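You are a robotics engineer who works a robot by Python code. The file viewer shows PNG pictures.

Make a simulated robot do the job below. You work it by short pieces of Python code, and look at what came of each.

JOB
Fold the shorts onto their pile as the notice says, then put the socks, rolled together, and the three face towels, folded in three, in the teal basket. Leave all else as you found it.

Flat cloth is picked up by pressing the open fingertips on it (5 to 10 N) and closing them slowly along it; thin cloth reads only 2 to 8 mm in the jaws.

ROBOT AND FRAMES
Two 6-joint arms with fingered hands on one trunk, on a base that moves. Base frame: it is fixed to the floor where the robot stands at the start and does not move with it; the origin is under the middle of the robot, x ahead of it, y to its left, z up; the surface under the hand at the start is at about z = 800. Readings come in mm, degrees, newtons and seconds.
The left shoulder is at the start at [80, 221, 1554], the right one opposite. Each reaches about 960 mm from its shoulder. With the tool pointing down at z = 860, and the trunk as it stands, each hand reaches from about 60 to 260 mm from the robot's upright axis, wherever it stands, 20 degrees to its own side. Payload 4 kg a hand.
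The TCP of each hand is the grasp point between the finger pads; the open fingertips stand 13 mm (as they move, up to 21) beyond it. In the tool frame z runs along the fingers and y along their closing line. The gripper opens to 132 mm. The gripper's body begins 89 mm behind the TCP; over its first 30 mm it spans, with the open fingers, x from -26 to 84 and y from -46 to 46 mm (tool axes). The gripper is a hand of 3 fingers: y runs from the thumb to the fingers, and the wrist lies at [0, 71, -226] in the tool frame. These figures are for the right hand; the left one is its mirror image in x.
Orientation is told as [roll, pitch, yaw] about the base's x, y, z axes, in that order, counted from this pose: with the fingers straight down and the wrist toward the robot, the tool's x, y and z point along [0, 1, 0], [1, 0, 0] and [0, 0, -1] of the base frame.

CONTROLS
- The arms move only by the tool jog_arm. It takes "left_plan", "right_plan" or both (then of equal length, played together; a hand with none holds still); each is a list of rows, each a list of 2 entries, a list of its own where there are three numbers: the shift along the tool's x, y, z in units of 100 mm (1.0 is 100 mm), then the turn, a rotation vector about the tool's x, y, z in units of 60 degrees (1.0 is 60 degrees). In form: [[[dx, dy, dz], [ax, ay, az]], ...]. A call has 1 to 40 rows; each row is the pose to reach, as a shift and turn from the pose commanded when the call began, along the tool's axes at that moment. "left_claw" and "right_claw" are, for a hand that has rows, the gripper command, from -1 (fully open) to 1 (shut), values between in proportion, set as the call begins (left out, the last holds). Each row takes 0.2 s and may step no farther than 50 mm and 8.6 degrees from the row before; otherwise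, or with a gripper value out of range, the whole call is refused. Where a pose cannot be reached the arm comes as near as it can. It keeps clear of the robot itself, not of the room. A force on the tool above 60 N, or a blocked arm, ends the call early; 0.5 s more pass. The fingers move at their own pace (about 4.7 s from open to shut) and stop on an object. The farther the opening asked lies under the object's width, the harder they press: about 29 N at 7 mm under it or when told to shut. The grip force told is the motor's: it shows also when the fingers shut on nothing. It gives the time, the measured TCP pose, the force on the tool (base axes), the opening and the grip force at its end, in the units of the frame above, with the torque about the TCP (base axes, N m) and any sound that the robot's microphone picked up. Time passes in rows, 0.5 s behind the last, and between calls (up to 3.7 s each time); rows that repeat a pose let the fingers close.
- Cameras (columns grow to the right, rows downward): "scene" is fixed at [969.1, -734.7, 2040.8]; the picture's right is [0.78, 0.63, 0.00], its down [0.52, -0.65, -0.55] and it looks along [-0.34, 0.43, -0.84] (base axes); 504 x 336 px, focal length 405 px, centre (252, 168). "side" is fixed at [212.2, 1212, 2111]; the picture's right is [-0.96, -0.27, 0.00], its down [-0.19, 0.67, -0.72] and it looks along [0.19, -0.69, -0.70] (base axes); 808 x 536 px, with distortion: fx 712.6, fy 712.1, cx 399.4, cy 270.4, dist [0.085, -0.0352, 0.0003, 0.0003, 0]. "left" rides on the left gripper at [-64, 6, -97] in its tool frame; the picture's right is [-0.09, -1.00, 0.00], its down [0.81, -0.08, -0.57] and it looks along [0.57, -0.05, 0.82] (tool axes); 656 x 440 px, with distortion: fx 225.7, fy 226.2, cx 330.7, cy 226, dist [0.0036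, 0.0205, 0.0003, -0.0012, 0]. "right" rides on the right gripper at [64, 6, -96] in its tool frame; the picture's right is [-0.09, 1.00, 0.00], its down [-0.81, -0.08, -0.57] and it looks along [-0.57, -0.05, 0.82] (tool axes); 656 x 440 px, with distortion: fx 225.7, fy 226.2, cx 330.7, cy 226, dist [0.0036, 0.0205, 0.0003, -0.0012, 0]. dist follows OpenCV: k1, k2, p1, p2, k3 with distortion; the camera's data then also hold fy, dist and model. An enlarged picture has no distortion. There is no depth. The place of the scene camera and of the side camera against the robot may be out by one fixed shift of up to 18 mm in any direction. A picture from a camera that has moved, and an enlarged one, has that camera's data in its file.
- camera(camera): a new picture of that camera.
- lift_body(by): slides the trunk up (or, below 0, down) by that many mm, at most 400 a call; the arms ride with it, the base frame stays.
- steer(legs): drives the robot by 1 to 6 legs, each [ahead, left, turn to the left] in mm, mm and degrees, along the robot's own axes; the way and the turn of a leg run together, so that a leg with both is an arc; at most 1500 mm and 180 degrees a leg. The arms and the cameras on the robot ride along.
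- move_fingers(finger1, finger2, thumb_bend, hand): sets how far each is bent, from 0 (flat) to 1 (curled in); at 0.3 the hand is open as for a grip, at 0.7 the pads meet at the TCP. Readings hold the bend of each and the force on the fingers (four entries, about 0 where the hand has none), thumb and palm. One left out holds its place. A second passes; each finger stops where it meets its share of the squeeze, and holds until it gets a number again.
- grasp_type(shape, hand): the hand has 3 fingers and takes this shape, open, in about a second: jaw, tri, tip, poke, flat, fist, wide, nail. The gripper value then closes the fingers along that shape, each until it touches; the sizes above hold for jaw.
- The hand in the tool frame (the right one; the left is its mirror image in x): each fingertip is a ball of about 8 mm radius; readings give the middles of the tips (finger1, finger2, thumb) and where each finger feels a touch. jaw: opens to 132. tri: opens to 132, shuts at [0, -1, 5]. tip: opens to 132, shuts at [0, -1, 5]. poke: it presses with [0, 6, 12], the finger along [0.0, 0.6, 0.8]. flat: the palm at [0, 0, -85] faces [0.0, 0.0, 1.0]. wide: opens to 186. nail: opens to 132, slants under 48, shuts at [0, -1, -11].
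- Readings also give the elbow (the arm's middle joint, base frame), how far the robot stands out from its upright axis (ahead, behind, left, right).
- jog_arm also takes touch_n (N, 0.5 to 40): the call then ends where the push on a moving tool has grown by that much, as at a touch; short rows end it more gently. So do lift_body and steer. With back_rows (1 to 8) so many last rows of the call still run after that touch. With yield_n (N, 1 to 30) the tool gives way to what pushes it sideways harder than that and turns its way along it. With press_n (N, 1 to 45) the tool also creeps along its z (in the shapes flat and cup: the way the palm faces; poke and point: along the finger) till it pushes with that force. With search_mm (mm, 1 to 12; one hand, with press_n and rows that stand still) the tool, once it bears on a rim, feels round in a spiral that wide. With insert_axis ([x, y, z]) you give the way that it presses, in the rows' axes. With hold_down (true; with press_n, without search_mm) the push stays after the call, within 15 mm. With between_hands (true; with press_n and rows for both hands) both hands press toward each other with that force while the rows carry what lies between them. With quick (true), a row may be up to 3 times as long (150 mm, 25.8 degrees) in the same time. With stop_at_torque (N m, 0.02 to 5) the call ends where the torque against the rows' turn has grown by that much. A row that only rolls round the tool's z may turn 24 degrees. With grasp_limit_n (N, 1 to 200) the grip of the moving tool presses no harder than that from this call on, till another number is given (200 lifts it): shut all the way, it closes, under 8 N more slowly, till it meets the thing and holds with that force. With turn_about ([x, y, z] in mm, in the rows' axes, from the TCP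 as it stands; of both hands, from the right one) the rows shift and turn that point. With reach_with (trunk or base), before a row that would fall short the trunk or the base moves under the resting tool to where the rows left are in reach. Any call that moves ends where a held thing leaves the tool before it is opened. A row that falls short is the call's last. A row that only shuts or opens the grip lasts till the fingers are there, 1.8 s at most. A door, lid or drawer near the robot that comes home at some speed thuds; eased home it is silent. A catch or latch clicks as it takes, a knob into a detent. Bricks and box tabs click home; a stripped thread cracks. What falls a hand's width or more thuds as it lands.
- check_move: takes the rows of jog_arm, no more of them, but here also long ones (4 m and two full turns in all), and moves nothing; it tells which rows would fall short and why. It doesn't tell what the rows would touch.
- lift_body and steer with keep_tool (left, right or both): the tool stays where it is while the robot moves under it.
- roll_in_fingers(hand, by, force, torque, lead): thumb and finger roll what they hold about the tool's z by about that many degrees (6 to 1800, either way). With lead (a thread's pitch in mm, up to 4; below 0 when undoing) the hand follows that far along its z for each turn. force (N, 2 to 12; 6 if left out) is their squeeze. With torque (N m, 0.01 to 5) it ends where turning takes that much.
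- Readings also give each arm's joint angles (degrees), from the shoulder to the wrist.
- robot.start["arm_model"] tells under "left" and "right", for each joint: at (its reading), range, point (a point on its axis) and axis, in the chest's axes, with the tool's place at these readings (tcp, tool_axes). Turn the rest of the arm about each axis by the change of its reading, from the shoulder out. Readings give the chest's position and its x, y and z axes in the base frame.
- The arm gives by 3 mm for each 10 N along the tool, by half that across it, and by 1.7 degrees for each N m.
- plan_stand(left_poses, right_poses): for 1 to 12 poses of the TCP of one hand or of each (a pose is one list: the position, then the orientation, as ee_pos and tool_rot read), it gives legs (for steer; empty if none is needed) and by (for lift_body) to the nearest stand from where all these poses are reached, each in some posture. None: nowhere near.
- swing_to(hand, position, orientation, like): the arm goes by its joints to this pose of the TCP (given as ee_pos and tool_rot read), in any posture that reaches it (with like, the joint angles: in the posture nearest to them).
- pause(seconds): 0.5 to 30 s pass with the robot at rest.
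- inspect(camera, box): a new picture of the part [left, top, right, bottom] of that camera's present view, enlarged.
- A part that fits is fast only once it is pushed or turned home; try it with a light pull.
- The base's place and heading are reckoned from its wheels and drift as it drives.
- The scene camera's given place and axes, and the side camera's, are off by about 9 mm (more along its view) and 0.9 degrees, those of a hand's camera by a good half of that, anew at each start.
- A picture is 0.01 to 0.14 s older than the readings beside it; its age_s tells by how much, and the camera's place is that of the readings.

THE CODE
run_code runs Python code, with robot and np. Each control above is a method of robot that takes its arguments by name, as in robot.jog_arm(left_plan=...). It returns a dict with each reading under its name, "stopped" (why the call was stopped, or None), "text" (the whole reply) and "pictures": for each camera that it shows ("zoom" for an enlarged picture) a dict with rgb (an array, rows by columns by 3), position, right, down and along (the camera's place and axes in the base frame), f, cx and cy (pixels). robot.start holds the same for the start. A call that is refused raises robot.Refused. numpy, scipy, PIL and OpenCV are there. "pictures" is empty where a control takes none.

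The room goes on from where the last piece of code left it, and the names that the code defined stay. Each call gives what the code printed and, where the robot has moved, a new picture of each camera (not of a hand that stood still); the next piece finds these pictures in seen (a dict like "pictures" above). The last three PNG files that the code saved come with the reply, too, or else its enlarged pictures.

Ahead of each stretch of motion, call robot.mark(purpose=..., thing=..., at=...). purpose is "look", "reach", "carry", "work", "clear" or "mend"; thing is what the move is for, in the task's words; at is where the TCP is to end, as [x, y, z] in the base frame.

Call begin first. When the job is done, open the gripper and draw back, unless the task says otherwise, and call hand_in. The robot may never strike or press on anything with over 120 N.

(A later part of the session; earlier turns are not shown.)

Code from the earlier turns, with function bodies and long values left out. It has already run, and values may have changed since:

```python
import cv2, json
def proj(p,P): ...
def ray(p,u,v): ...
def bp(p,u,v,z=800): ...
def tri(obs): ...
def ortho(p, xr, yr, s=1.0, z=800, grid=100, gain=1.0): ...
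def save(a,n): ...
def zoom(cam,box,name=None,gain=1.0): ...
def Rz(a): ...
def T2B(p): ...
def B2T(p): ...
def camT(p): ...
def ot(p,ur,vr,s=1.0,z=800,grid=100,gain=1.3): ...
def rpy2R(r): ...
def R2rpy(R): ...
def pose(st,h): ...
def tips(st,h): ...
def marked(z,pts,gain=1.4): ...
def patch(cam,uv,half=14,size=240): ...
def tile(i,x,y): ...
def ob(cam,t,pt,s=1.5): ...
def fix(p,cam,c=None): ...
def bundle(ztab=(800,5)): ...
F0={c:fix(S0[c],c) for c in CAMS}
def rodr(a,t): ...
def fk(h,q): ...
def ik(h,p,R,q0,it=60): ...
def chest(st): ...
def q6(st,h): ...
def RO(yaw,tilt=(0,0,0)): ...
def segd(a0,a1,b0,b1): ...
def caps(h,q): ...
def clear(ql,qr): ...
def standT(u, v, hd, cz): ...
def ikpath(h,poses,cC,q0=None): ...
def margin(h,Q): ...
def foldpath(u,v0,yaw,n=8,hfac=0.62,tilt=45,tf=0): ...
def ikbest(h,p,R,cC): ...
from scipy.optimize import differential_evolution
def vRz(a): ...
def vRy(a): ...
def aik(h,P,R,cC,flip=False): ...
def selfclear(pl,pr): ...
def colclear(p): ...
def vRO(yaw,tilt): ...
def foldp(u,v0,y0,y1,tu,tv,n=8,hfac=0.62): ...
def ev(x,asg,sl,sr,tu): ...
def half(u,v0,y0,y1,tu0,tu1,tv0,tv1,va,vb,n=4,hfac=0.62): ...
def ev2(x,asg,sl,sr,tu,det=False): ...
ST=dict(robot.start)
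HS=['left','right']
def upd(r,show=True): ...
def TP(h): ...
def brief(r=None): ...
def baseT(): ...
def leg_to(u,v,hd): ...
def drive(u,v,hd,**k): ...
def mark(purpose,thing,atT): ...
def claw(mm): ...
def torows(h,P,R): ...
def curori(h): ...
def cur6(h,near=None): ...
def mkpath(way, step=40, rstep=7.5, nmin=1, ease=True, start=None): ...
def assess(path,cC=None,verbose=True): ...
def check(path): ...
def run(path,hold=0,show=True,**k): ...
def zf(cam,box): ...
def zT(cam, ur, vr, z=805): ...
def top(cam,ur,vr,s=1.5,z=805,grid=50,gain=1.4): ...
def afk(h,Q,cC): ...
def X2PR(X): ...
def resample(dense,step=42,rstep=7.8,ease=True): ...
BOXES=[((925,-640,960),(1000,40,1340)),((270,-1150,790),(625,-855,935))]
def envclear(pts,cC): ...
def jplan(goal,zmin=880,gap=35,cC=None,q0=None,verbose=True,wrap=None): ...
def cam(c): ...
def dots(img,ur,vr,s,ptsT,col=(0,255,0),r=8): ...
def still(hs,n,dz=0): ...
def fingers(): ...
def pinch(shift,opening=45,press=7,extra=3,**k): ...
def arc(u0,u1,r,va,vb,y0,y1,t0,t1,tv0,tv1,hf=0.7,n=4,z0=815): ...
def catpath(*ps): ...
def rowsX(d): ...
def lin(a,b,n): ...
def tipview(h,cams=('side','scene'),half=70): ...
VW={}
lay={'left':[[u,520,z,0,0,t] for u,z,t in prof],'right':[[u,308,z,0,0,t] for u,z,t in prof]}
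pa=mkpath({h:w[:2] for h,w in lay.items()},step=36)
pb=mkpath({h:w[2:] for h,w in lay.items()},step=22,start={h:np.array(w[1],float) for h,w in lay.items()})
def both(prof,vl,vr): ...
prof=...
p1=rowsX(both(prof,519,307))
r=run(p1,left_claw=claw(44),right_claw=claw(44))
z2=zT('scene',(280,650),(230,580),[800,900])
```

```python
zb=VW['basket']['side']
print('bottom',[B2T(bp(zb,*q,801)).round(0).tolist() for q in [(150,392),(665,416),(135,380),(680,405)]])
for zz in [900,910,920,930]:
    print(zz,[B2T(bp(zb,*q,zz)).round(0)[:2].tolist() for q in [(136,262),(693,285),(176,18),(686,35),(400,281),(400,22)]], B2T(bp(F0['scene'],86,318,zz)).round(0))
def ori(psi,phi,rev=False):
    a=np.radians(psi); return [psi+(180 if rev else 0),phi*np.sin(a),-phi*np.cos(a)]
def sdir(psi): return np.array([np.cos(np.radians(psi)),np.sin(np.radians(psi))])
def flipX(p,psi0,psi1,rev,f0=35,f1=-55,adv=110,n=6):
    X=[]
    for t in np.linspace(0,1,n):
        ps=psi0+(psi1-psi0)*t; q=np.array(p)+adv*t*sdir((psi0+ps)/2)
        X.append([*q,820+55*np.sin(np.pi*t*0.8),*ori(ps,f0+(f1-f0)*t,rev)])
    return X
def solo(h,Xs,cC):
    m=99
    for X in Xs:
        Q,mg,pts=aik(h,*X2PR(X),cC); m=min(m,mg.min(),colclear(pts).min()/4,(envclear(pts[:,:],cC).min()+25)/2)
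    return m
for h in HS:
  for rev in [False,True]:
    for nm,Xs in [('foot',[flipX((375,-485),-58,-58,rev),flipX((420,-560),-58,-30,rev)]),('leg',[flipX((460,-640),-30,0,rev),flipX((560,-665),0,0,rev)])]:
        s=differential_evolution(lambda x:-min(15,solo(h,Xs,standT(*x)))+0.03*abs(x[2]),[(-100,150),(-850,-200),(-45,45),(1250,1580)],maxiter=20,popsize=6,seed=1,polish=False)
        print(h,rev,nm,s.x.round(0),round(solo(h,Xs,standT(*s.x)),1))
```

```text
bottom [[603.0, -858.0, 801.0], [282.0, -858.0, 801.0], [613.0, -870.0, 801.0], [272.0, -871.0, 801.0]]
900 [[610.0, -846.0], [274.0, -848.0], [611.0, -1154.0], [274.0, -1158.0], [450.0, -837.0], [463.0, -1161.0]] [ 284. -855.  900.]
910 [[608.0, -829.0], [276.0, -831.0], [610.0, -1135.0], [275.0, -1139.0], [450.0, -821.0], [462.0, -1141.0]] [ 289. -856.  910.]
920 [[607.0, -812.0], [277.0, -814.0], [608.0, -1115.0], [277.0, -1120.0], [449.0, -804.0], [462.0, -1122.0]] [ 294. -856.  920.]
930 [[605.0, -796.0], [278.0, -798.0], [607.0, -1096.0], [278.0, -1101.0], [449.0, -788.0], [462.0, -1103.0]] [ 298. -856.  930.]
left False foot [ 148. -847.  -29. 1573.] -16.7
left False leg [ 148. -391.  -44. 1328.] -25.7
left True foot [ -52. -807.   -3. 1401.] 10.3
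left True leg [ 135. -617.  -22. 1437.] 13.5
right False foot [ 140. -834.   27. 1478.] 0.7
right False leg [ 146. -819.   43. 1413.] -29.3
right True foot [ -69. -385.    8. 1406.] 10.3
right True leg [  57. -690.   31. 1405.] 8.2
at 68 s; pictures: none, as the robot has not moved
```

```python
BOXES[1]=((270,-1168,790),(614,-846,902))
Pt=np.array([318,-632.]); Pc=np.array([585,-786.]); SH=np.array([75,121.])
dline=(Pc-Pt)/np.linalg.norm(Pc-Pt); nrm=np.array([-dline[1],dline[0]]); print(dline,nrm)
def stackX(p,yaw,tv=0):
    return [[*p,816,yaw,0,0],[*(p-50*nrm),880,yaw,0,tv/2],[*(p+0.5*SH-90*nrm),950,yaw,0,tv],[*(p+SH-100*nrm),925,yaw,0,tv],[*(p+SH),820,yaw,0,0]]
def duo(Xl,Xr,cC):
    a=aik('left',*X2PR(Xl),cC); b=aik('right',*X2PR(Xr),cC)
    return min(a[1].min(),b[1].min(),selfclear(a[2],b[2]).min()/4,colclear(a[2]).min()/4,colclear(b[2]).min()/4)
foot=lambda rev:[flipX((375,-485),-58,-58,rev),flipX((420,-560),-58,-30,rev)]
legf=lambda rev:[flipX((460,-640),-30,0,rev),flipX((560,-665),0,0,rev)]
for hr in HS:
  for yl in [122,-58]:
    def f(x,det=False):
        a=duo(stackX(Pt,yl),stackX(Pc,0,-20),standT(*x[:4])); b=solo(hr,foot(True),standT(*x[:3],x[4]))
        return (a,b) if det else -min(12,a,b)+0.03*abs(x[2])
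    s=differential_evolution(f,[(-100,170),(-850,-300),(-45,45),(1400,1585),(1250,1585)],maxiter=30,popsize=6,seed=1,polish=False)
    print(hr,yl,s.x.round(0),np.round(f(s.x,True),1))
for hr in HS:
    s=differential_evolution(lambda x:-min(15,solo(hr,foot(True)+legf(True),standT(*x)))+0.03*abs(x[2]),[(-100,170),(-850,-200),(-45,45),(1250,1580)],maxiter=30,popsize=6,seed=1,polish=False)
    print(hr,s.x.round(0),round(solo(hr,foot(True)+legf(True),standT(*s.x)),1))
```

```text
[ 0.9 -0.5] [0.5 0.9]
left 122 [ 169. -819.   38. 1580. 1488.] [7.5 8.1]
left -58 [ 126. -849.   45. 1585. 1319.] [-2.7 -1.8]
right 122 [  52. -582.   36. 1571. 1567.] [0.6 1.6]
right -58 [  33. -666.   41. 1580. 1530.] [-8.2 -3.5]
left [ -48. -817.  -26. 1296.] -9.6
right [  40. -434.    1. 1298.] -9.6
at 68 s; pictures: none, as the robot has not moved
```

```python
def stackX(p,yaw,tu=0,tv=0):
    return [[*p,816,yaw,0,0],[*(p-45*nrm),875,yaw,tu/2,tv/2],[*(p+0.5*SH-80*nrm),935,yaw,tu,tv],[*(p+SH-95*nrm),920,yaw,tu,tv],[*(p+SH),820,yaw,0,0]]
for yl in [122,-58]:
  for yr in [0,150,-150]:
    def f(x,det=False):
        a=duo(stackX(Pt,yl+x[4],0,x[6]),stackX(Pc,yr+x[5],0,x[7]),standT(*x[:4]))
        return a if det else -min(10,a)+0.03*abs(x[2])+0.04*np.abs(x[4:]).sum()
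    s=differential_evolution(f,[(-100,170),(-850,-300),(-45,45),(1350,1585),(-20,20),(-20,20),(-30,10),(-30,10)],maxiter=40,popsize=6,seed=1,polish=False)
    print(yl,yr,s.x.round(0),np.round(f(s.x,True),1))
for stand,h,Xs in [((-52,-807,-3,1401),'left',foot(True)),((-69,-385,8,1406),'right',foot(True)),((57,-690,31,1405),'right',legf(True)),((135,-617,-22,1437),'left',legf(True))]:
    print(stand,h)
    for X in Xs: print(aik(h,*X2PR(X),standT(*stand))[0][[0,2,5]].round(0).tolist())
```

```text
122 0 [ 157. -783.   28. 1564.    1.  -16.   -1.  -23.] 10.3
122 150 [  -9. -676.    1. 1402.   -2.   -1.   -0.    0.] 11.9
122 -150 [ -59. -655.    2. 1359.    0.    1.    0.    0.] 10.3
-58 0 [ 159. -845.   38. 1557.   -5.  -10.  -24.  -21.] 9.9
-58 150 [ 159. -843.   35. 1582.   -0.   -0.  -19.    1.] 10.0
-58 -150 [  31. -792.   33. 1582.  -10.    9.  -16.    1.] 10.2
(-52, -807, -3, 1401) left
[[51.0, -4.0, 90.0, 74.0, -105.0, 82.0], [24.0, -4.0, 112.0, 39.0, -97.0, 110.0], [-10.0, 16.0, 78.0, -11.0, -105.0, 133.0]]
[[37.0, -6.0, 92.0, 75.0, -91.0, 86.0], [10.0, -2.0, 109.0, 31.0, -83.0, 129.0], [-8.0, 39.0, 41.0, -5.0, -94.0, 162.0]]
(-69, -385, 8, 1406) right
[[-41.0, -3.0, 88.0, -73.0, -105.0, -81.0], [-14.0, -5.0, 111.0, -39.0, -97.0, -109.0], [21.0, 15.0, 78.0, 11.0, -104.0, -133.0]]
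[[-26.0, -6.0, 91.0, -75.0, -91.0, -85.0], [1.0, -2.0, 109.0, -31.0, -82.0, -128.0], [19.0, 39.0, 41.0, 5.0, -93.0, -162.0]]
(57, -690, 31, 1405) right
[[-48.0, -12.0, 97.0, -73.0, -107.0, -80.0], [-15.0, -15.0, 121.0, -35.0, -87.0, -121.0], [11.0, 19.0, 73.0, 5.0, -106.0, -159.0]]
[[-21.0, -24.0, 106.0, -77.0, -52.0, -92.0], [1.0, -5.0, 112.0, -19.0, -73.0, -150.0], [14.0, 41.0, 37.0, 4.0, -92.0, -164.0]]
(135, -617, -22, 1437) left
[[-65.0, -38.0, 108.0, -86.0, -54.0, -75.0], [-31.0, -21.0, 121.0, -23.0, -67.0, -142.0], [-6.0, 15.0, 73.0, 7.0, -101.0, -151.0]]
[[-48.0, -20.0, 98.0, -79.0, -68.0, -83.0], [-20.0, -8.0, 109.0, -26.0, -72.0, -136.0], [-1.0, 34.0, 44.0, 6.0, -91.0, -157.0]]
at 68 s; pictures: none, as the robot has not moved
```

```python
foot=lambda rev:[flipX((375,-485),-58,-58,rev,0,-50,90),flipX((400,-530),-58,-58,rev,30,-50,110),flipX((440,-590),-58,-25,rev,30,-50,110)]
legf=lambda rev:[flipX((480,-650),-25,-5,rev,30,-50,110),flipX((550,-665),-5,-5,rev,30,-50,110)]
def f(x,det=False):
    cC=standT(*x[:4])
    a=duo(stackX(Pt,122),stackX(Pc,150),cC); b=solo('left',foot(True),cC); c=solo('right',legf(True),cC)
    return (a,b,c) if det else -min(10,a,b,c)+0.02*abs(x[2])
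s=differential_evolution(f,[(-100,170),(-850,-500),(-30,45),(1250,1585)],maxiter=30,popsize=8,seed=1,polish=False)
print(s.x.round(0),np.round(f(s.x,True),1))
def f2(x): a=f(x,True); return -min(12,a[0],a[1])+0.05*abs(x[2])
s=differential_evolution(f2,[(-100,170),(-850,-500),(-30,45),(1250,1585)],maxiter=20,popsize=8,seed=1,polish=False)
print(s.x.round(0),np.round(f(s.x,True),1))
```

```text
[  87. -849.   34. 1393.] [11.5  7.9  7.9]
[ 168. -849.   43. 1420.] [ 9.8  8.6 -4. ]
at 68 s; pictures: none, as the robot has not moved
```

```python
zl=zf('left',[470,80,620,200]); zr=zf('right',[220,330,340,440]); zs=zf('side',[470,50,570,140])
save(np.hstack([zl['rgb'],zr['rgb']]),'z1.png'); save(zs['rgb'],'z2.png')
print(B2T(bp(fix(seen['left'],'left'),592,125,0)), B2T(bp(fix(seen['right'],'right'),248,358,0)),B2T(bp(fix(seen['right'],'right'),245,375,0)))
for hd in [0,20]:
  for cz in [1340,1400]:
    print(hd,cz)
    for u in [-40,10,60,110]:
        print(u,[tuple(int(x) for x in f([u,v,hd,cz],True)) for v in [-620,-680,-740,-800]])
```

```text
[281.1 537.2   0. ] [  305.4 -1141.      0. ] [  240.4 -1261.3     0. ]
0 1340
-40 [(4, -10, -47), (7, -6, -54), (3, -1, -62), (-11, 0, -73)]
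10 [(-2, -13, -24), (1, -8, -31), (-1, -2, -41), (-3, -1, -52)]
60 [(-10, -15, -2), (-3, -10, -9), (-7, -7, -19), (-8, -2, -31)]
110 [(-49, -18, 4), (-15, -16, 7), (-11, -14, 1), (-13, -9, -11)]
0 1400
-40 [(6, -20, -58), (2, -9, -65), (-9, -1, -74), (-24, 3, -84)]
10 [(-1, -12, -36), (8, -8, -43), (5, -2, -52), (-6, 3, -63)]
60 [(-10, -15, -15), (-1, -10, -22), (0, -6, -31), (-2, 0, -43)]
110 [(-54, -18, 6), (-16, -16, -1), (-7, -14, -11), (-11, -9, -23)]
20 1340
-40 [(4, -43, -11), (12, -32, -17), (15, -23, -25), (11, -16, -35)]
10 [(4, -23, 6), (12, -11, 4), (9, -1, -3), (8, 1, -14)]
60 [(0, -12, 1), (6, -8, 3), (2, -2, 6), (0, 0, 6)]
110 [(-6, -15, -1), (0, -10, 0), (-3, -4, 2), (-5, -2, 5)]
20 1400
-40 [(8, -55, -24), (16, -44, -29), (21, -35, -37), (11, -28, -47)]
10 [(7, -35, -2), (16, -23, -8), (16, -14, -16), (14, -6, -27)]
60 [(1, -15, 8), (10, -8, 12), (9, -3, 3), (8, 2, -7)]
110 [(-6, -14, 8), (2, -10, 9), (4, -4, 11), (2, 1, 10)]
at 68 s; pictures: z1.png, z2.png
```

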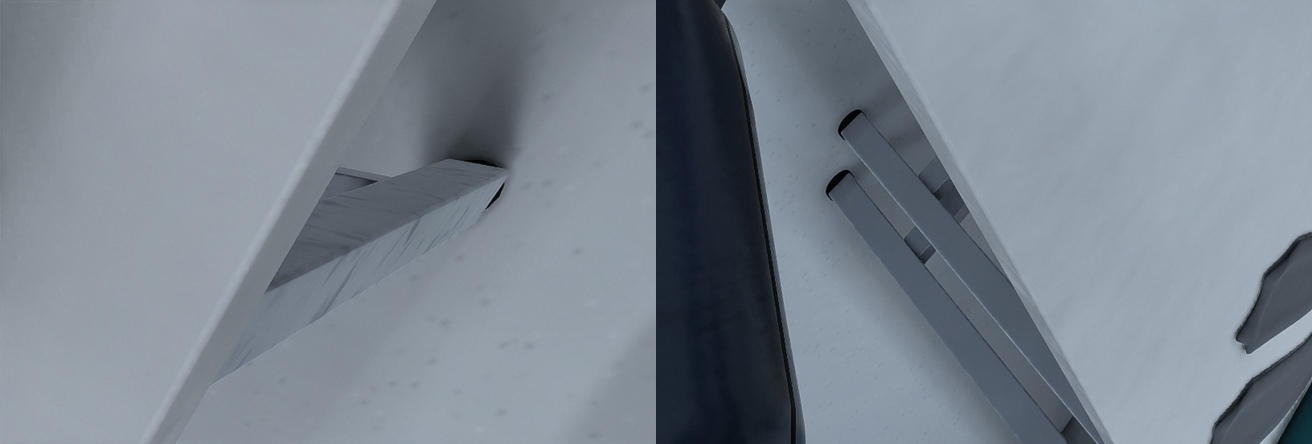

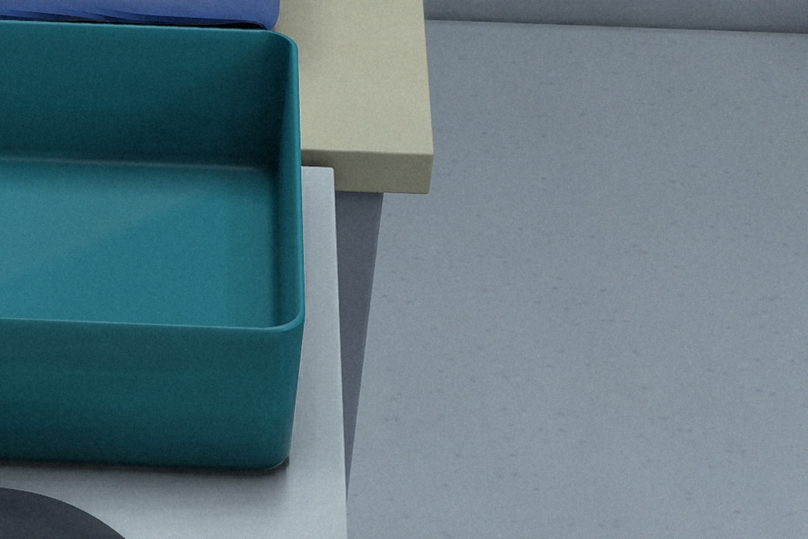

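```python
for s_ in [[70,-805,28,1395],[75,-815,30,1395],[60,-800,25,1395]]: print(s_,np.round(f(s_,True),1))
# where the hands pass while driving (they ride along at z 935)
b=baseT(); print(b, leg_to(75,-812,30))
def ride(legs,n=6):
    b=baseT().copy(); loc={h:Rz(-np.radians(b[2]))@(TP(h)-[b[0],b[1],0]) for h in HS}
    for lg in legs:
        for i in range(n):
            th=np.radians(b[2]+lg[2]/n/2); d=Rz(th)@[lg[0]/n,lg[1]/n,0]; b+=[d[0],d[1],lg[2]/n]
            cs=np.array([Rz(np.radians(b[2]))@[x,y,0] for x,y in [(255,255),(255,-255),(290,0)]])[:,:2]+b[:2]
            print(b.round(0),[(Rz(np.radians(b[2]))@loc[h]+[b[0],b[1],0]).round(0).tolist() for h in HS],cs.round(0).tolist())
ride([leg_to(75,-812,30)])
```

```text
[70, -805, 28, 1395] [10.4  3.3 10.7]
[75, -815, 30, 1395] [10.8  4.4 11.1]
[60, -800, 25, 1395] [10.2  2.7  2.7]
[-119.2  427.6  -21.3] [102.97781094364272, -1293.5552817982764, 51.3]
[-166.  216.  -13.] [[214.0, 366.0, 934.0], [246.0, 156.0, 935.0]] [[139.0, 409.0], [27.0, -89.0], [117.0, 152.0]]
[-181.    1.   -4.] [[173.0, 205.0, 934.0], [235.0, 2.0, 935.0]] [[92.0, 236.0], [55.0, -272.0], [109.0, -21.0]]
[-163. -215.    4.] [[156.0, 40.0, 934.0], [248.0, -151.0, 935.0]] [[72.0, 59.0], [110.0, -450.0], [126.0, -193.0]]
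[-114. -425.   13.] [[164.0, -126.0, 934.0], [283.0, -301.0, 935.0]] [[78.0, -120.0], [192.0, -617.0], [169.0, -361.0]]
[ -34. -626.   21.] [[196.0, -289.0, 934.0], [340.0, -445.0, 935.0]] [[110.0, -296.0], [297.0, -770.0], [236.0, -520.0]]
[  75. -813.   30.] [[253.0, -445.0, 934.0], [418.0, -578.0, 935.0]] [[169.0, -465.0], [424.0, -906.0], [326.0, -668.0]]
at 68 s; pictures: none, as the robot has not moved
```

```python
mark('reach','socks',[318,-632,935])
r=drive(75,-812,30)
path=jplan({'left':[318,-632,1003,122,0,0],'right':[585,-783,1003,155,0,0]},zmin=940); r=check(path)
save(np.vstack([tipview('left'),tipview('right')]),'z1.png')
```

```text
t=74.3 stopped=None
  left T=[ 249.2 -427.3  934.3] rpy=[ -0. -50.  50.] F=[-1.  -2.1 -1. ] open=44.5 gf=0.0 q=[-16. -36. 116.  -7. -72.  39.]
  right T=[ 412.4 -563.4  935.3] rpy=[  0. -50.  50.] F=[-0.8 -2.5 -1.1] open=44.2 gf=0.0 q=[-44. -12. 101.  -4. -80.  24.]
  base T=[  65. -792.] hd=29.0 cz=1554
  cut short: leg 1
rows 16 arm gap 45 at 0; left margins [ 76.  30.  23. 131.  34.  47.] col 64; right margins [ 65.  49.  35. 130.  28.  49.] col 72; 
left goal q [-31. -19. 123.  33. -79. 125.] env 120 [[252.0, -433.0, 938.0], [271.0, -488.0, 961.0], [290.0, -544.0, 976.0], [308.0, -598.0, 992.0]]
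right goal q [  -6.   -6.  111.  -34.  -83. -123.] env 101 [[419.0, -570.0, 938.0], [466.0, -628.0, 958.0], [514.0, -687.0, 974.0], [558.0, -746.0, 990.0]]
every row is in reach
left fingertips at the last pose, as now bent (base frame): [[413.0, -537.0, 998.0], [395.0, -553.0, 998.0], [446.0, -591.0, 999.0]]
right fingertips at the last pose, as now bent (base frame): [[682.0, -673.0, 998.0], [688.0, -650.0, 998.0], [744.0, -677.0, 999.0]]
at 74 s; pictures: scene, right, left, side, z1.png
```

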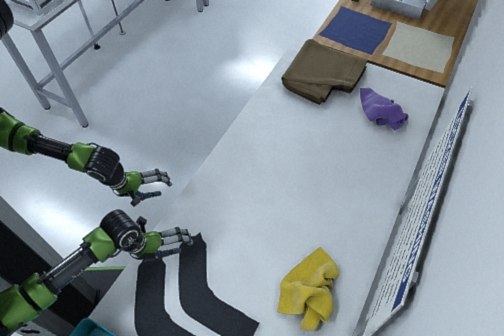

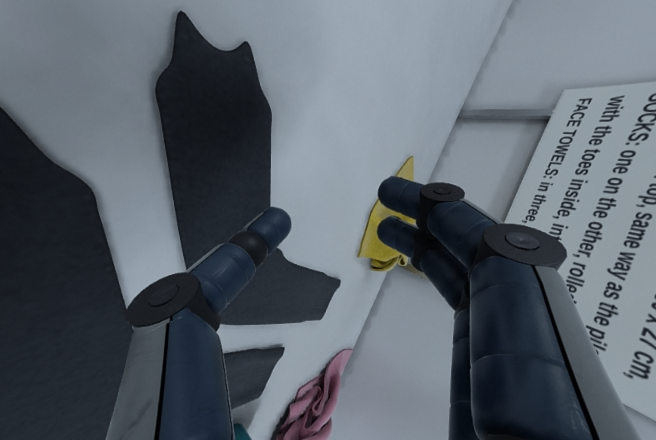

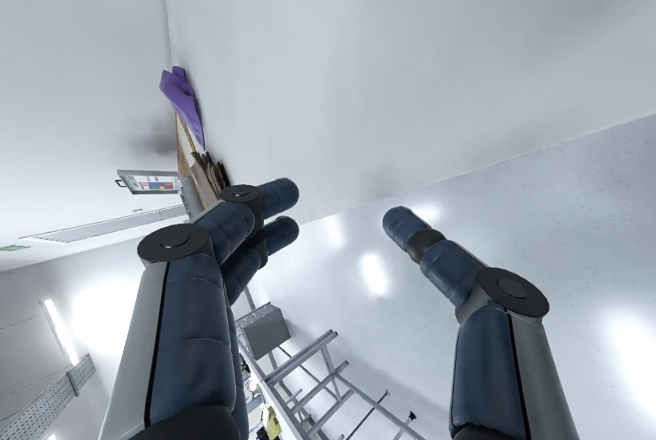

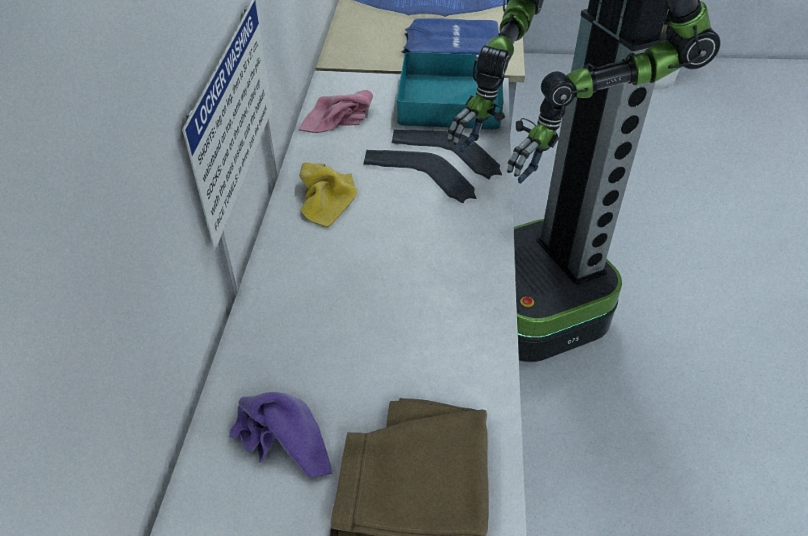

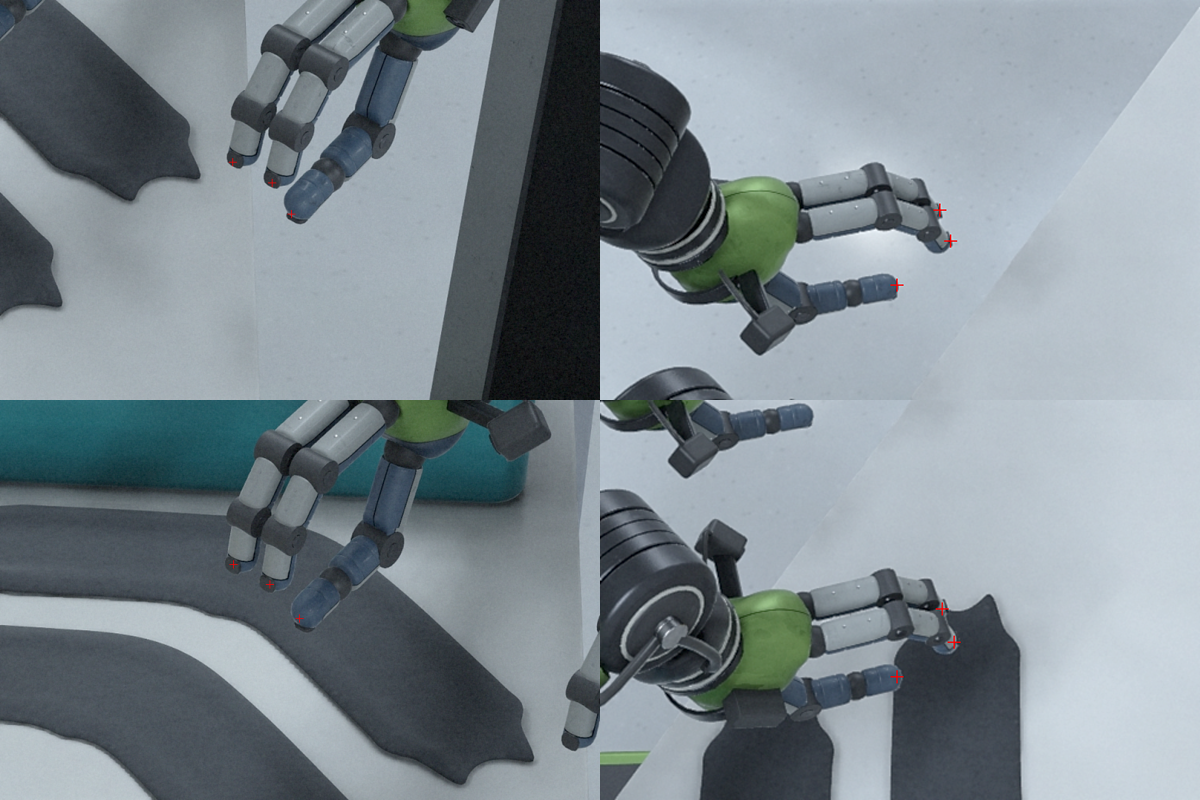

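```python
print(ST['text'])
b=baseT(); print(np.round(f([*b,1395],True),1))
pr=fix(seen['right'],'right')
ur,vr=(260,720),(-840,-440)
save(np.hstack([ot(pr,ur,vr,1.8,805,50),ot(VW['socks']['side'],ur,vr,1.8,805,50)]),'o1.png')
```

```text
time: 74.3
left_ee_pos: [320.3, -377.0, 934.3]
left_tool_rot: [-0.1, -50.3, 60.5]
left_force: [-0.6, -2.2, -1.0]
left_ft_torque: [0.36, -0.09, 0.07]
left_opening: 44.5
left_grasp_force: 0.0
left_shape: jaw
left_bend: [0.57, 0.56, 0.56]
left_finger forces: [0.1, 0.0, 0.0, 0.0, 0.1, 0.0]
left_fingertips: [[-12.2, 30.0, 5.0], [12.4, 30.1, 4.7], [-0.2, -32.3, 4.3]]
left_joint angles: [-15.6, -36.4, 0.0, 116.5, -6.6, -71.9, 38.7]
left_elbow: [-46.0, -621.0, 1229.0]
right_ee_pos: [504.8, -482.4, 935.3]
right_tool_rot: [0.1, -49.5, 60.0]
right_force: [-0.4, -2.6, -1.1]
right_ft_torque: [0.39, -0.12, 0.06]
right_opening: 44.2
right_grasp_force: 0.0
right_shape: jaw
right_bend: [0.56, 0.57, 0.57]
right_finger forces: [0.0, 0.0, 0.0, 0.1, 0.0, 0.0]
right_fingertips: [[12.3, 29.6, 4.9], [-12.0, 30.1, 5.1], [0.3, -31.0, 4.5]]
right_joint angles: [-44.3, -12.4, 0.0, 101.4, -3.7, -80.2, 23.5]
right_elbow: [402.0, -932.0, 1179.0]
trunk travel left (down, up): [-806.0, 34.0]
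robot x, y, heading: [203.3, -768.0, 39.1]
stands out: [450.0, 290.0, 340.0, 320.0]
chest position: [205.7, -765.0, 1553.6]
chest axes: [[0.7785, 0.6276, -0.0003], [-0.6276, 0.7785, -0.0012], [-0.0005, 0.0011, 1.0]]
cut short: leg 1
[11.6  1.7 13.1]
at 74 s; pictures: o1.png
```

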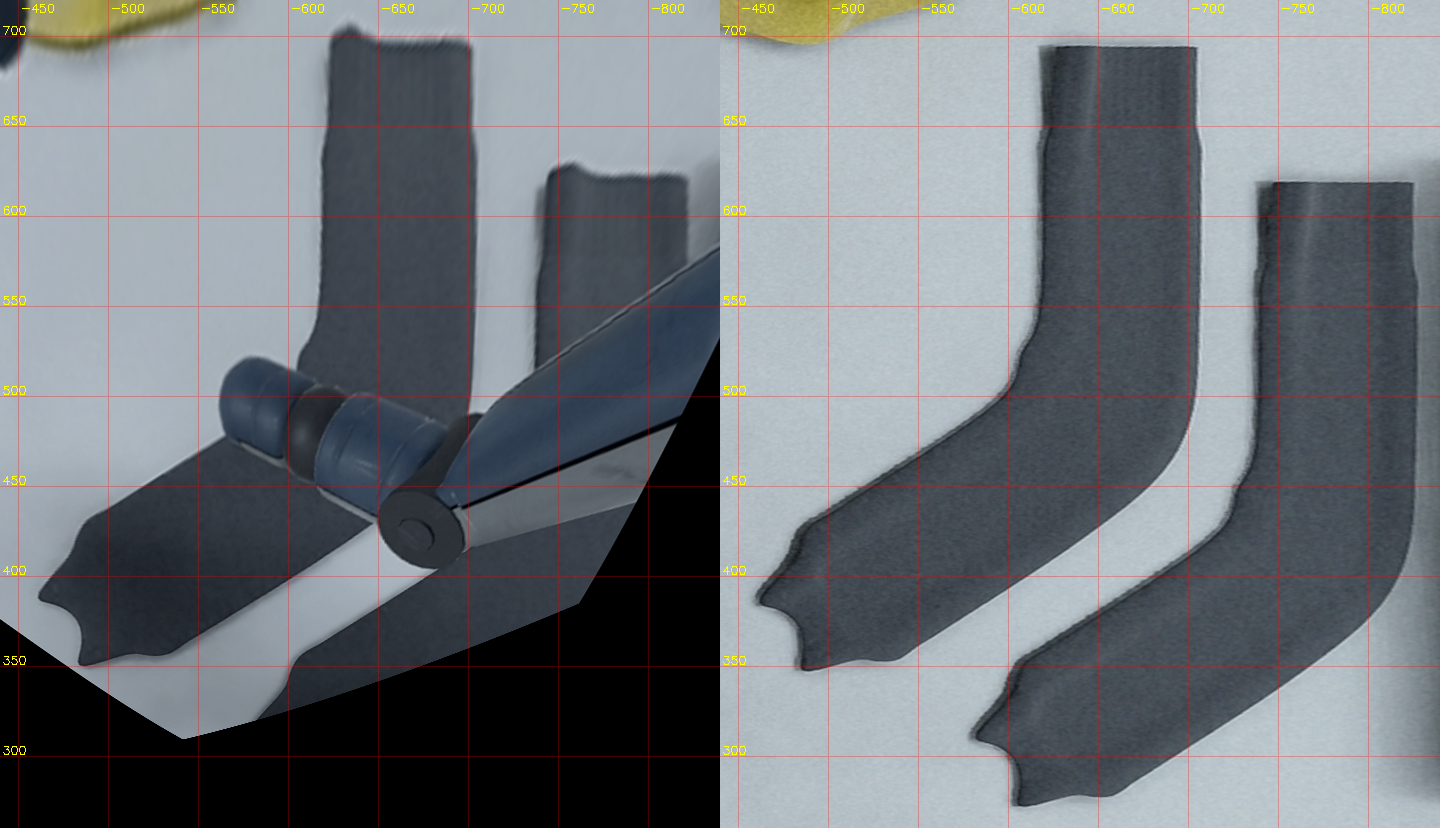

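```python
mark('reach','socks',[322,-632,817])
path=jplan({'left':[323,-633,996,122,0,0],'right':[586,-782,996,158,0,0]},zmin=940,verbose=False)
r=run(path,left_claw=claw(40),right_claw=claw(40),show=False)
if not r['stopped']:
    r=upd(robot.lift_body(by=-160))
    ims=[]
    for h in HS:
        p=TP(h); ur,vr=(p[0]-80,p[0]+80),(p[1]-80,p[1]+80)
        ims.append(dots(ot(cam(h),ur,vr,4,805,20,1.5),ur,vr,4,B2T(tips(ST,h))))
    save(np.hstack(ims),'o1.png')
```

```text
t=81.2 stopped=None
  left T=[ 323.7 -634.1  837.3] rpy=[ -0.   0. 122.] F=[ 0.2 -0.2 -0.1] open=40.6 gf=0.1 q=[-32. -20. 122.  32. -78. 125.]
  right T=[ 587.6 -783.4  836.7] rpy=[ -0.  -0. 158.] F=[-0.8 -0.6  0.8] open=40.8 gf=0.0 q=[  -6.   -7.  111.  -33.  -81. -125.]
  base T=[  66. -792.] hd=29.0 cz=1394
at 81 s; pictures: scene, right, left, side, o1.png
```

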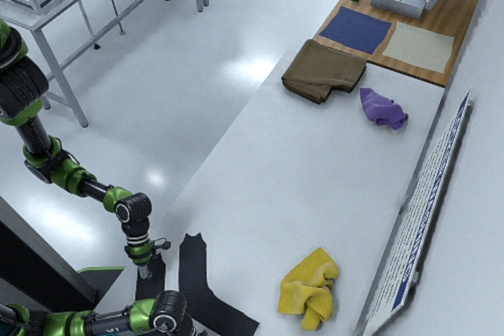

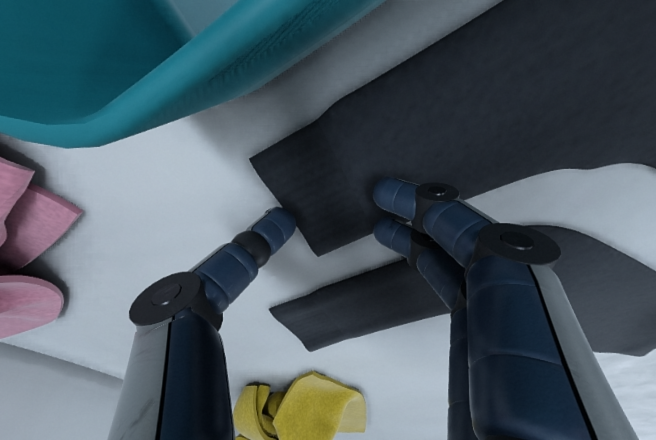

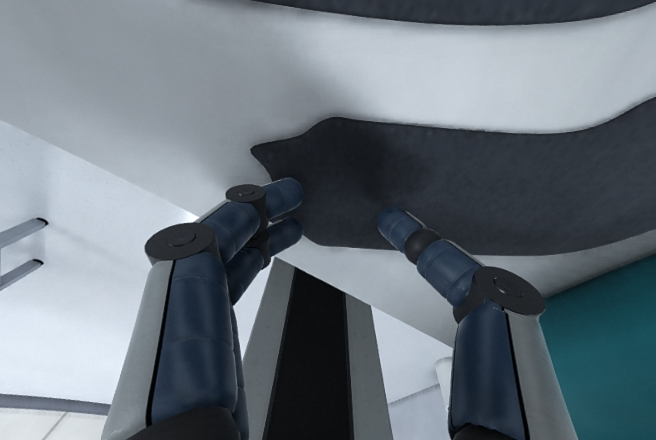

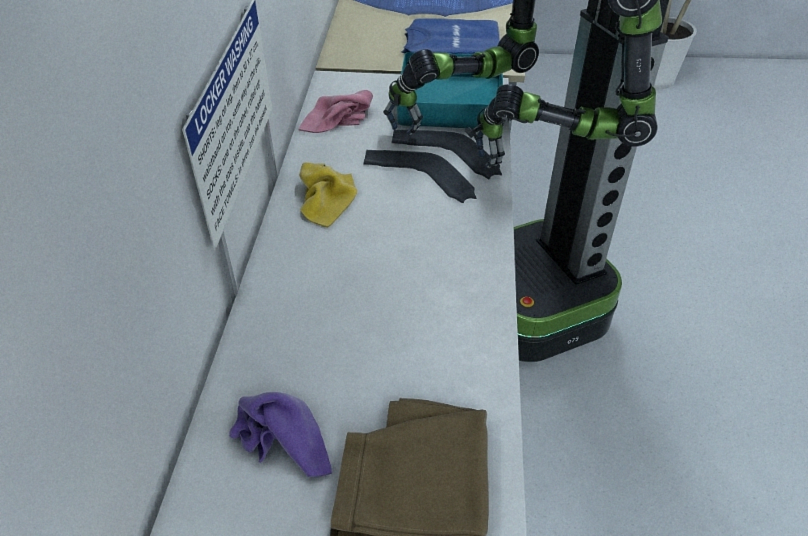

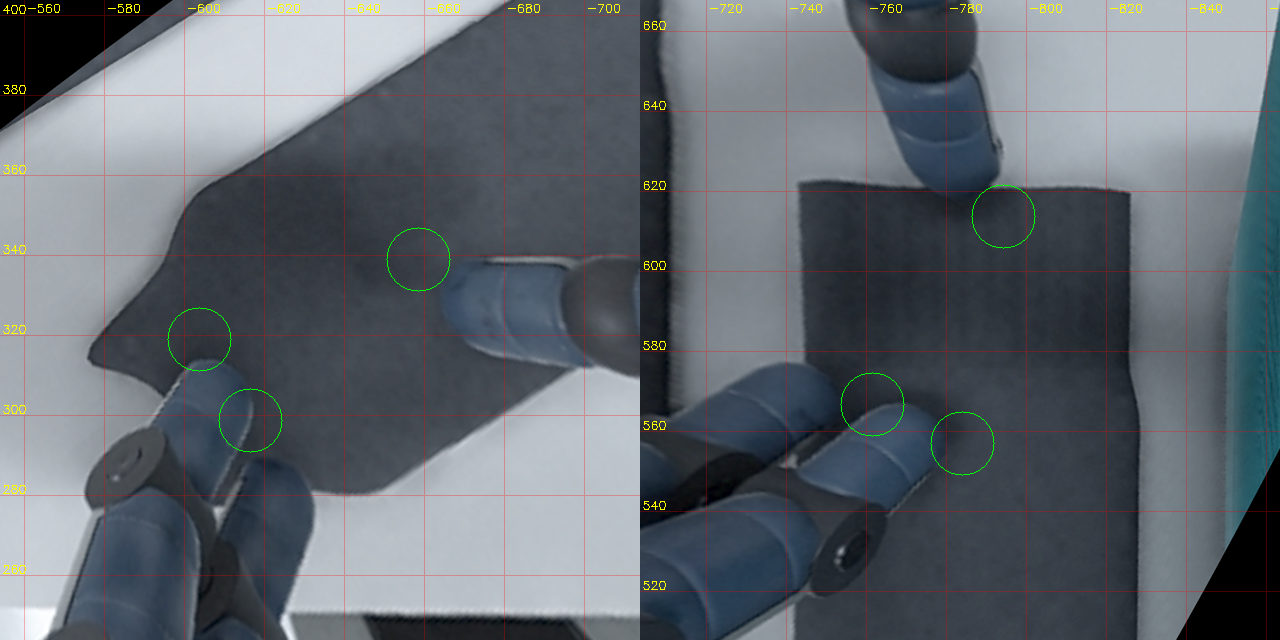

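```python
r=upd(robot.jog_arm(**still(HS,6,14),press_n=7),False); print([TP(h) for h in HS],[ST[h+'_force'] for h in HS],r['stopped'])
if not r['stopped'] and max(TP(h)[2] for h in HS)<821:
    r=pinch({'left':tuple(17*sdir(-58)),'right':tuple(17*sdir(170))},opening=40,extra=2)
```

```text
[array([ 323.5, -634.3,  815.5]), array([ 587. , -783.1,  817.9])] [[-1.6, 0.4, 8.3], [-0.5, -1.0, 1.0]] None
t=85.8 stopped=None
  left T=[ 332.1 -649.   815.8] rpy=[ -0.   0. 122.] F=[0.  0.2 6.5] open=0.0 gf=28.6 q=[-35. -18. 117.  32. -74. 126.]
  right T=[ 570.6 -779.7  815.8] rpy=[ -0.   0. 158.] F=[-1.   0.5  7.4] open=0.0 gf=28.7 q=[  -8.   -9.  109.  -34.  -79. -121.]
  base T=[  66. -792.] hd=29.0 cz=1394
  left joints allow a turn about the tool's z of: [60.0, -30.0] | right joints allow a turn about the tool's z of: [60.0, -40.0]
left tips [[340.0, -638.0, 811.0], [320.0, -652.0, 810.0], [336.0, -654.0, 812.0]] ff [0.0, 0.0, 0.0, 0.0, 0.1, 0.0]
right tips [[563.0, -790.0, 810.0], [573.0, -768.0, 811.0], [581.0, -784.0, 812.0]] ff [0.0, 0.0, 0.0, 0.0, 0.1, 0.0]
at 86 s; pictures: scene, right, left, side
```

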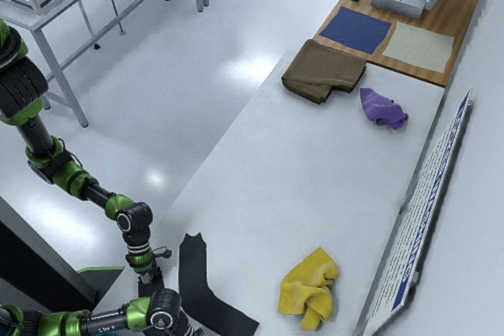

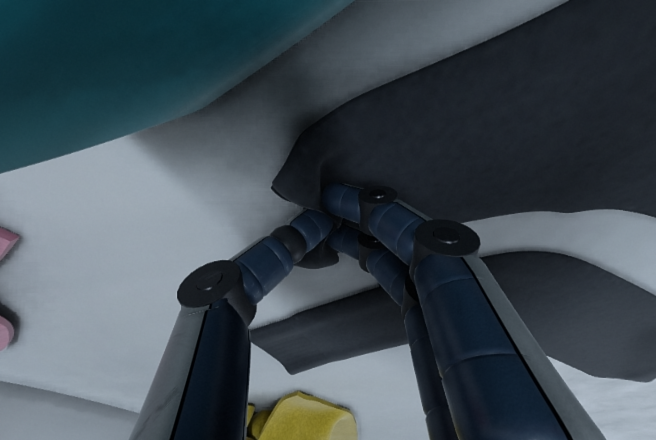

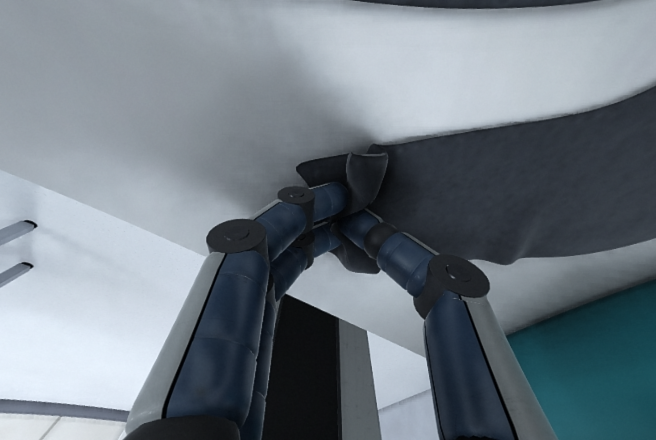

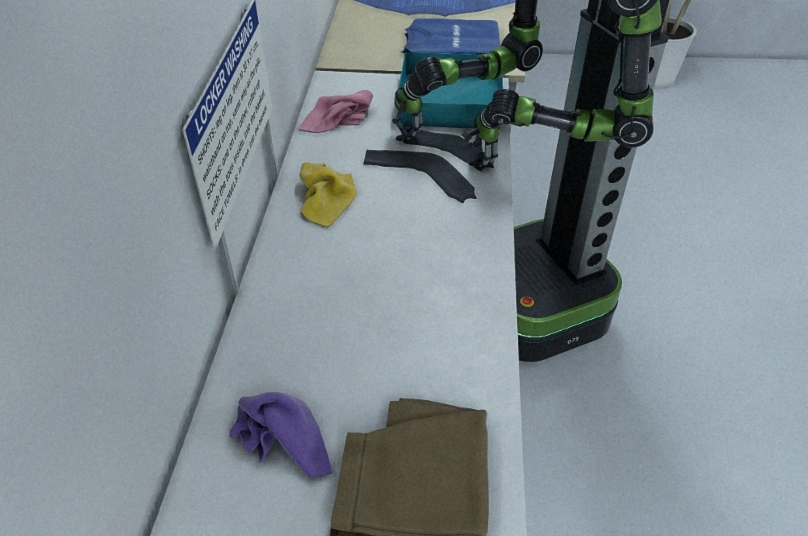

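```python
PL,PR=TP('left')[:2],TP('right')[:2]
tl_,tr_=PL+SH,PR+SH
way={'left':[[*(PL+[-3,-3]),870,122,0,0],[*(tl_-100*nrm),930,122,0,0]],'right':[[*(PR+[-3,-3]),870,158,0,0],[*(tr_-100*nrm),930,158,0,0]]}
p1=mkpath(way,step=22); assess(p1); r=check(p1)
if 'every row' in r['text']:
    mark('carry','socks',[*tl_,822]); r=run(p1)
    z1=zT('side',(300,700),(-800,-480),[800,950]); save((255*(z1['rgb']/255.)**(1/1.5)).astype(np.uint8),'z1.png')
```

```text
rows 6 arm gap 96 at 5; left margins [ 72.  48.  18. 130.  20.  40.] col 85; right margins [ 97.  58.  28. 130.  20.  42.] col 85; 
every row is in reach
left fingertips at the last pose, as now bent (base frame): [[465.0, -530.0, 922.0], [448.0, -547.0, 922.0], [465.0, -547.0, 923.0]]
right fingertips at the last pose, as now bent (base frame): [[712.0, -641.0, 923.0], [717.0, -617.0, 922.0], [727.0, -632.0, 923.0]]
t=87.8 stopped=None
  left T=[ 357.5 -613.8  927.5] rpy=[  0.  -0. 122.] F=[ 0.   0.1 -0.4] open=0.0 gf=28.6 q=[-28. -10. 130.  33. -95. 132.]
  right T=[ 595.5 -745.6  928. ] rpy=[  0.  -0. 158.] F=[-1.  -0.4  0.8] open=0.0 gf=29.6 q=[ -10.    1.  118.  -34.  -96. -130.]
  base T=[  66. -792.] hd=29.0 cz=1394
  left joints allow a turn about the tool's z of: [30.0, -40.0] | right joints allow a turn about the tool's z of: [30.0, -40.0]
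at 88 s; pictures: scene, right, left, side, z1.png
```

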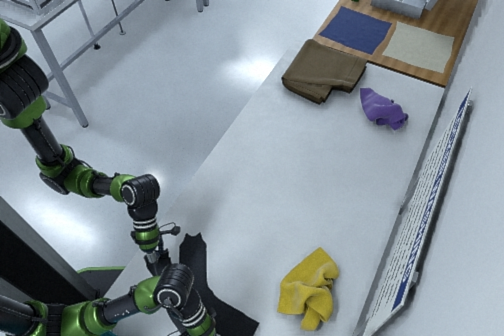

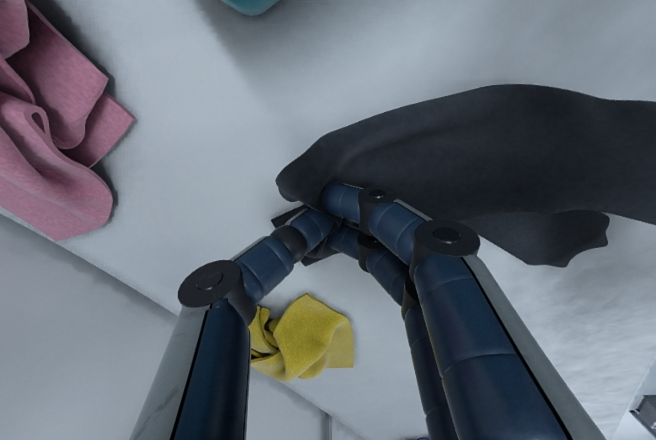

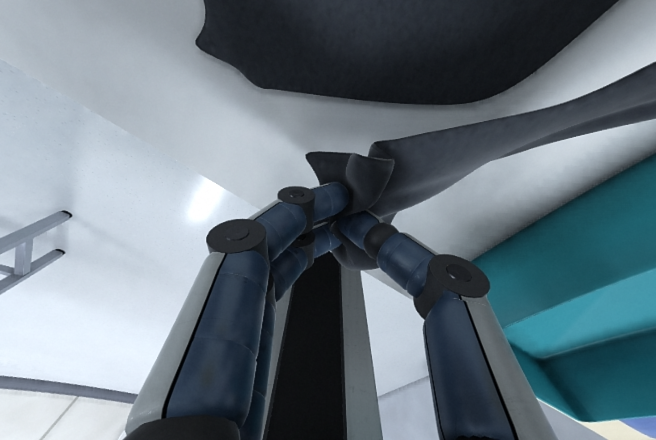

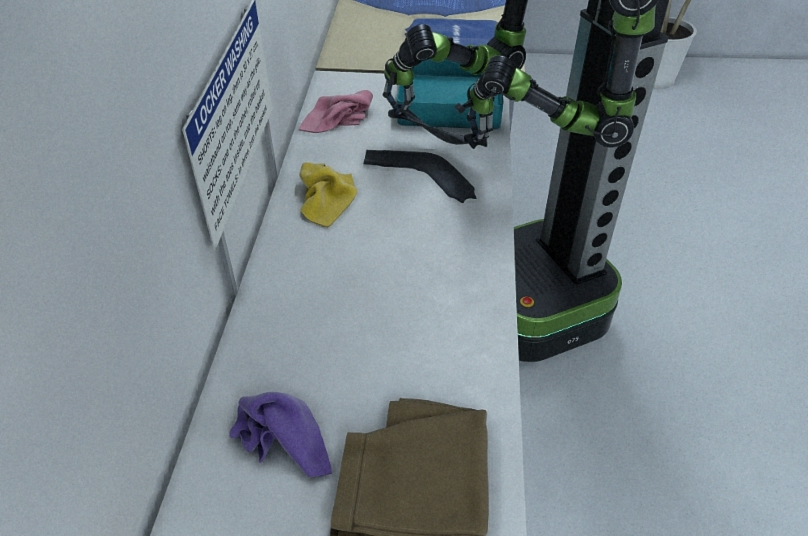

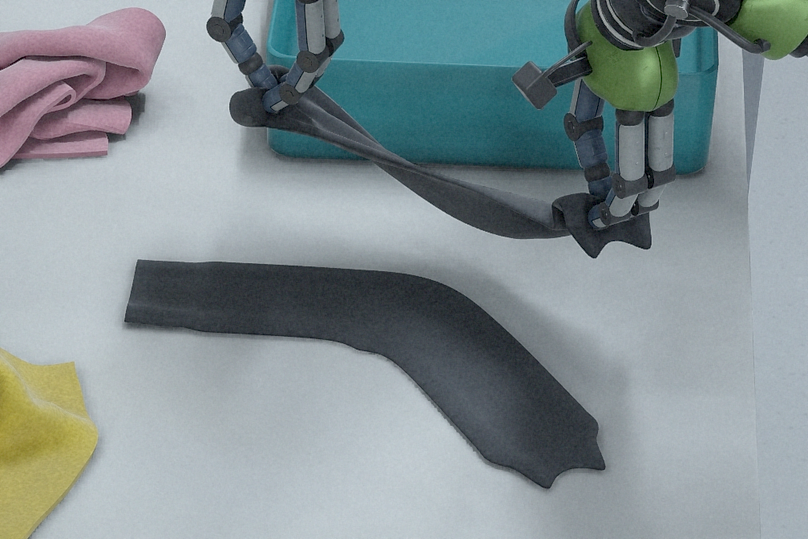

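```python
way={'left':[[*(tl_-28*nrm),895,122,0,0],[*(tl_-8*nrm),855,122,0,0],[*tl_,822,122,0,0]],'right':[[*(tr_-28*nrm),895,158,0,0],[*(tr_-8*nrm),855,158,0,0],[*tr_,822,158,0,0]]}
p1=mkpath(way,step=20); assess(p1); r=check(p1)
if 'every row' in r['text']:
    r=run(p1)
    save(np.hstack([top(c,(320,730),(-760,-430),2,z=808) for c in ['scene','side']]),'o1.png')
```

```text
rows 8 arm gap 100 at 0; left margins [ 82.  57.  20. 126.  18.  43.] col 89; right margins [ 93.  70.  33. 128.  20.  43.] col 125; 
every row is in reach
left fingertips at the last pose, as now bent (base frame): [[500.0, -437.0, 817.0], [482.0, -454.0, 817.0], [499.0, -454.0, 818.0]]
right fingertips at the last pose, as now bent (base frame): [[746.0, -547.0, 816.0], [752.0, -523.0, 816.0], [760.0, -537.0, 817.0]]
t=90.0 stopped=None
  left T=[ 407.3 -527.8  821.8] rpy=[  0.  -0. 122.] F=[ 0.3 -0.2  1.1] open=0.0 gf=28.8 q=[-14.  -5. 107.  38. -88. 110.]
  right T=[ 645.4 -658.9  821. ] rpy=[  0.  -0. 158.] F=[-0.7  0.1  1. ] open=0.0 gf=28.6 q=[ -14.   12.   87.  -36.  -81. -115.]
  base T=[  66. -792.] hd=29.0 cz=1394
  left joints allow a turn about the tool's z of: [40.0, -50.0] | right joints allow a turn about the tool's z of: [60.0, -50.0]
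at 90 s; pictures: scene, right, left, side, o1.png
```

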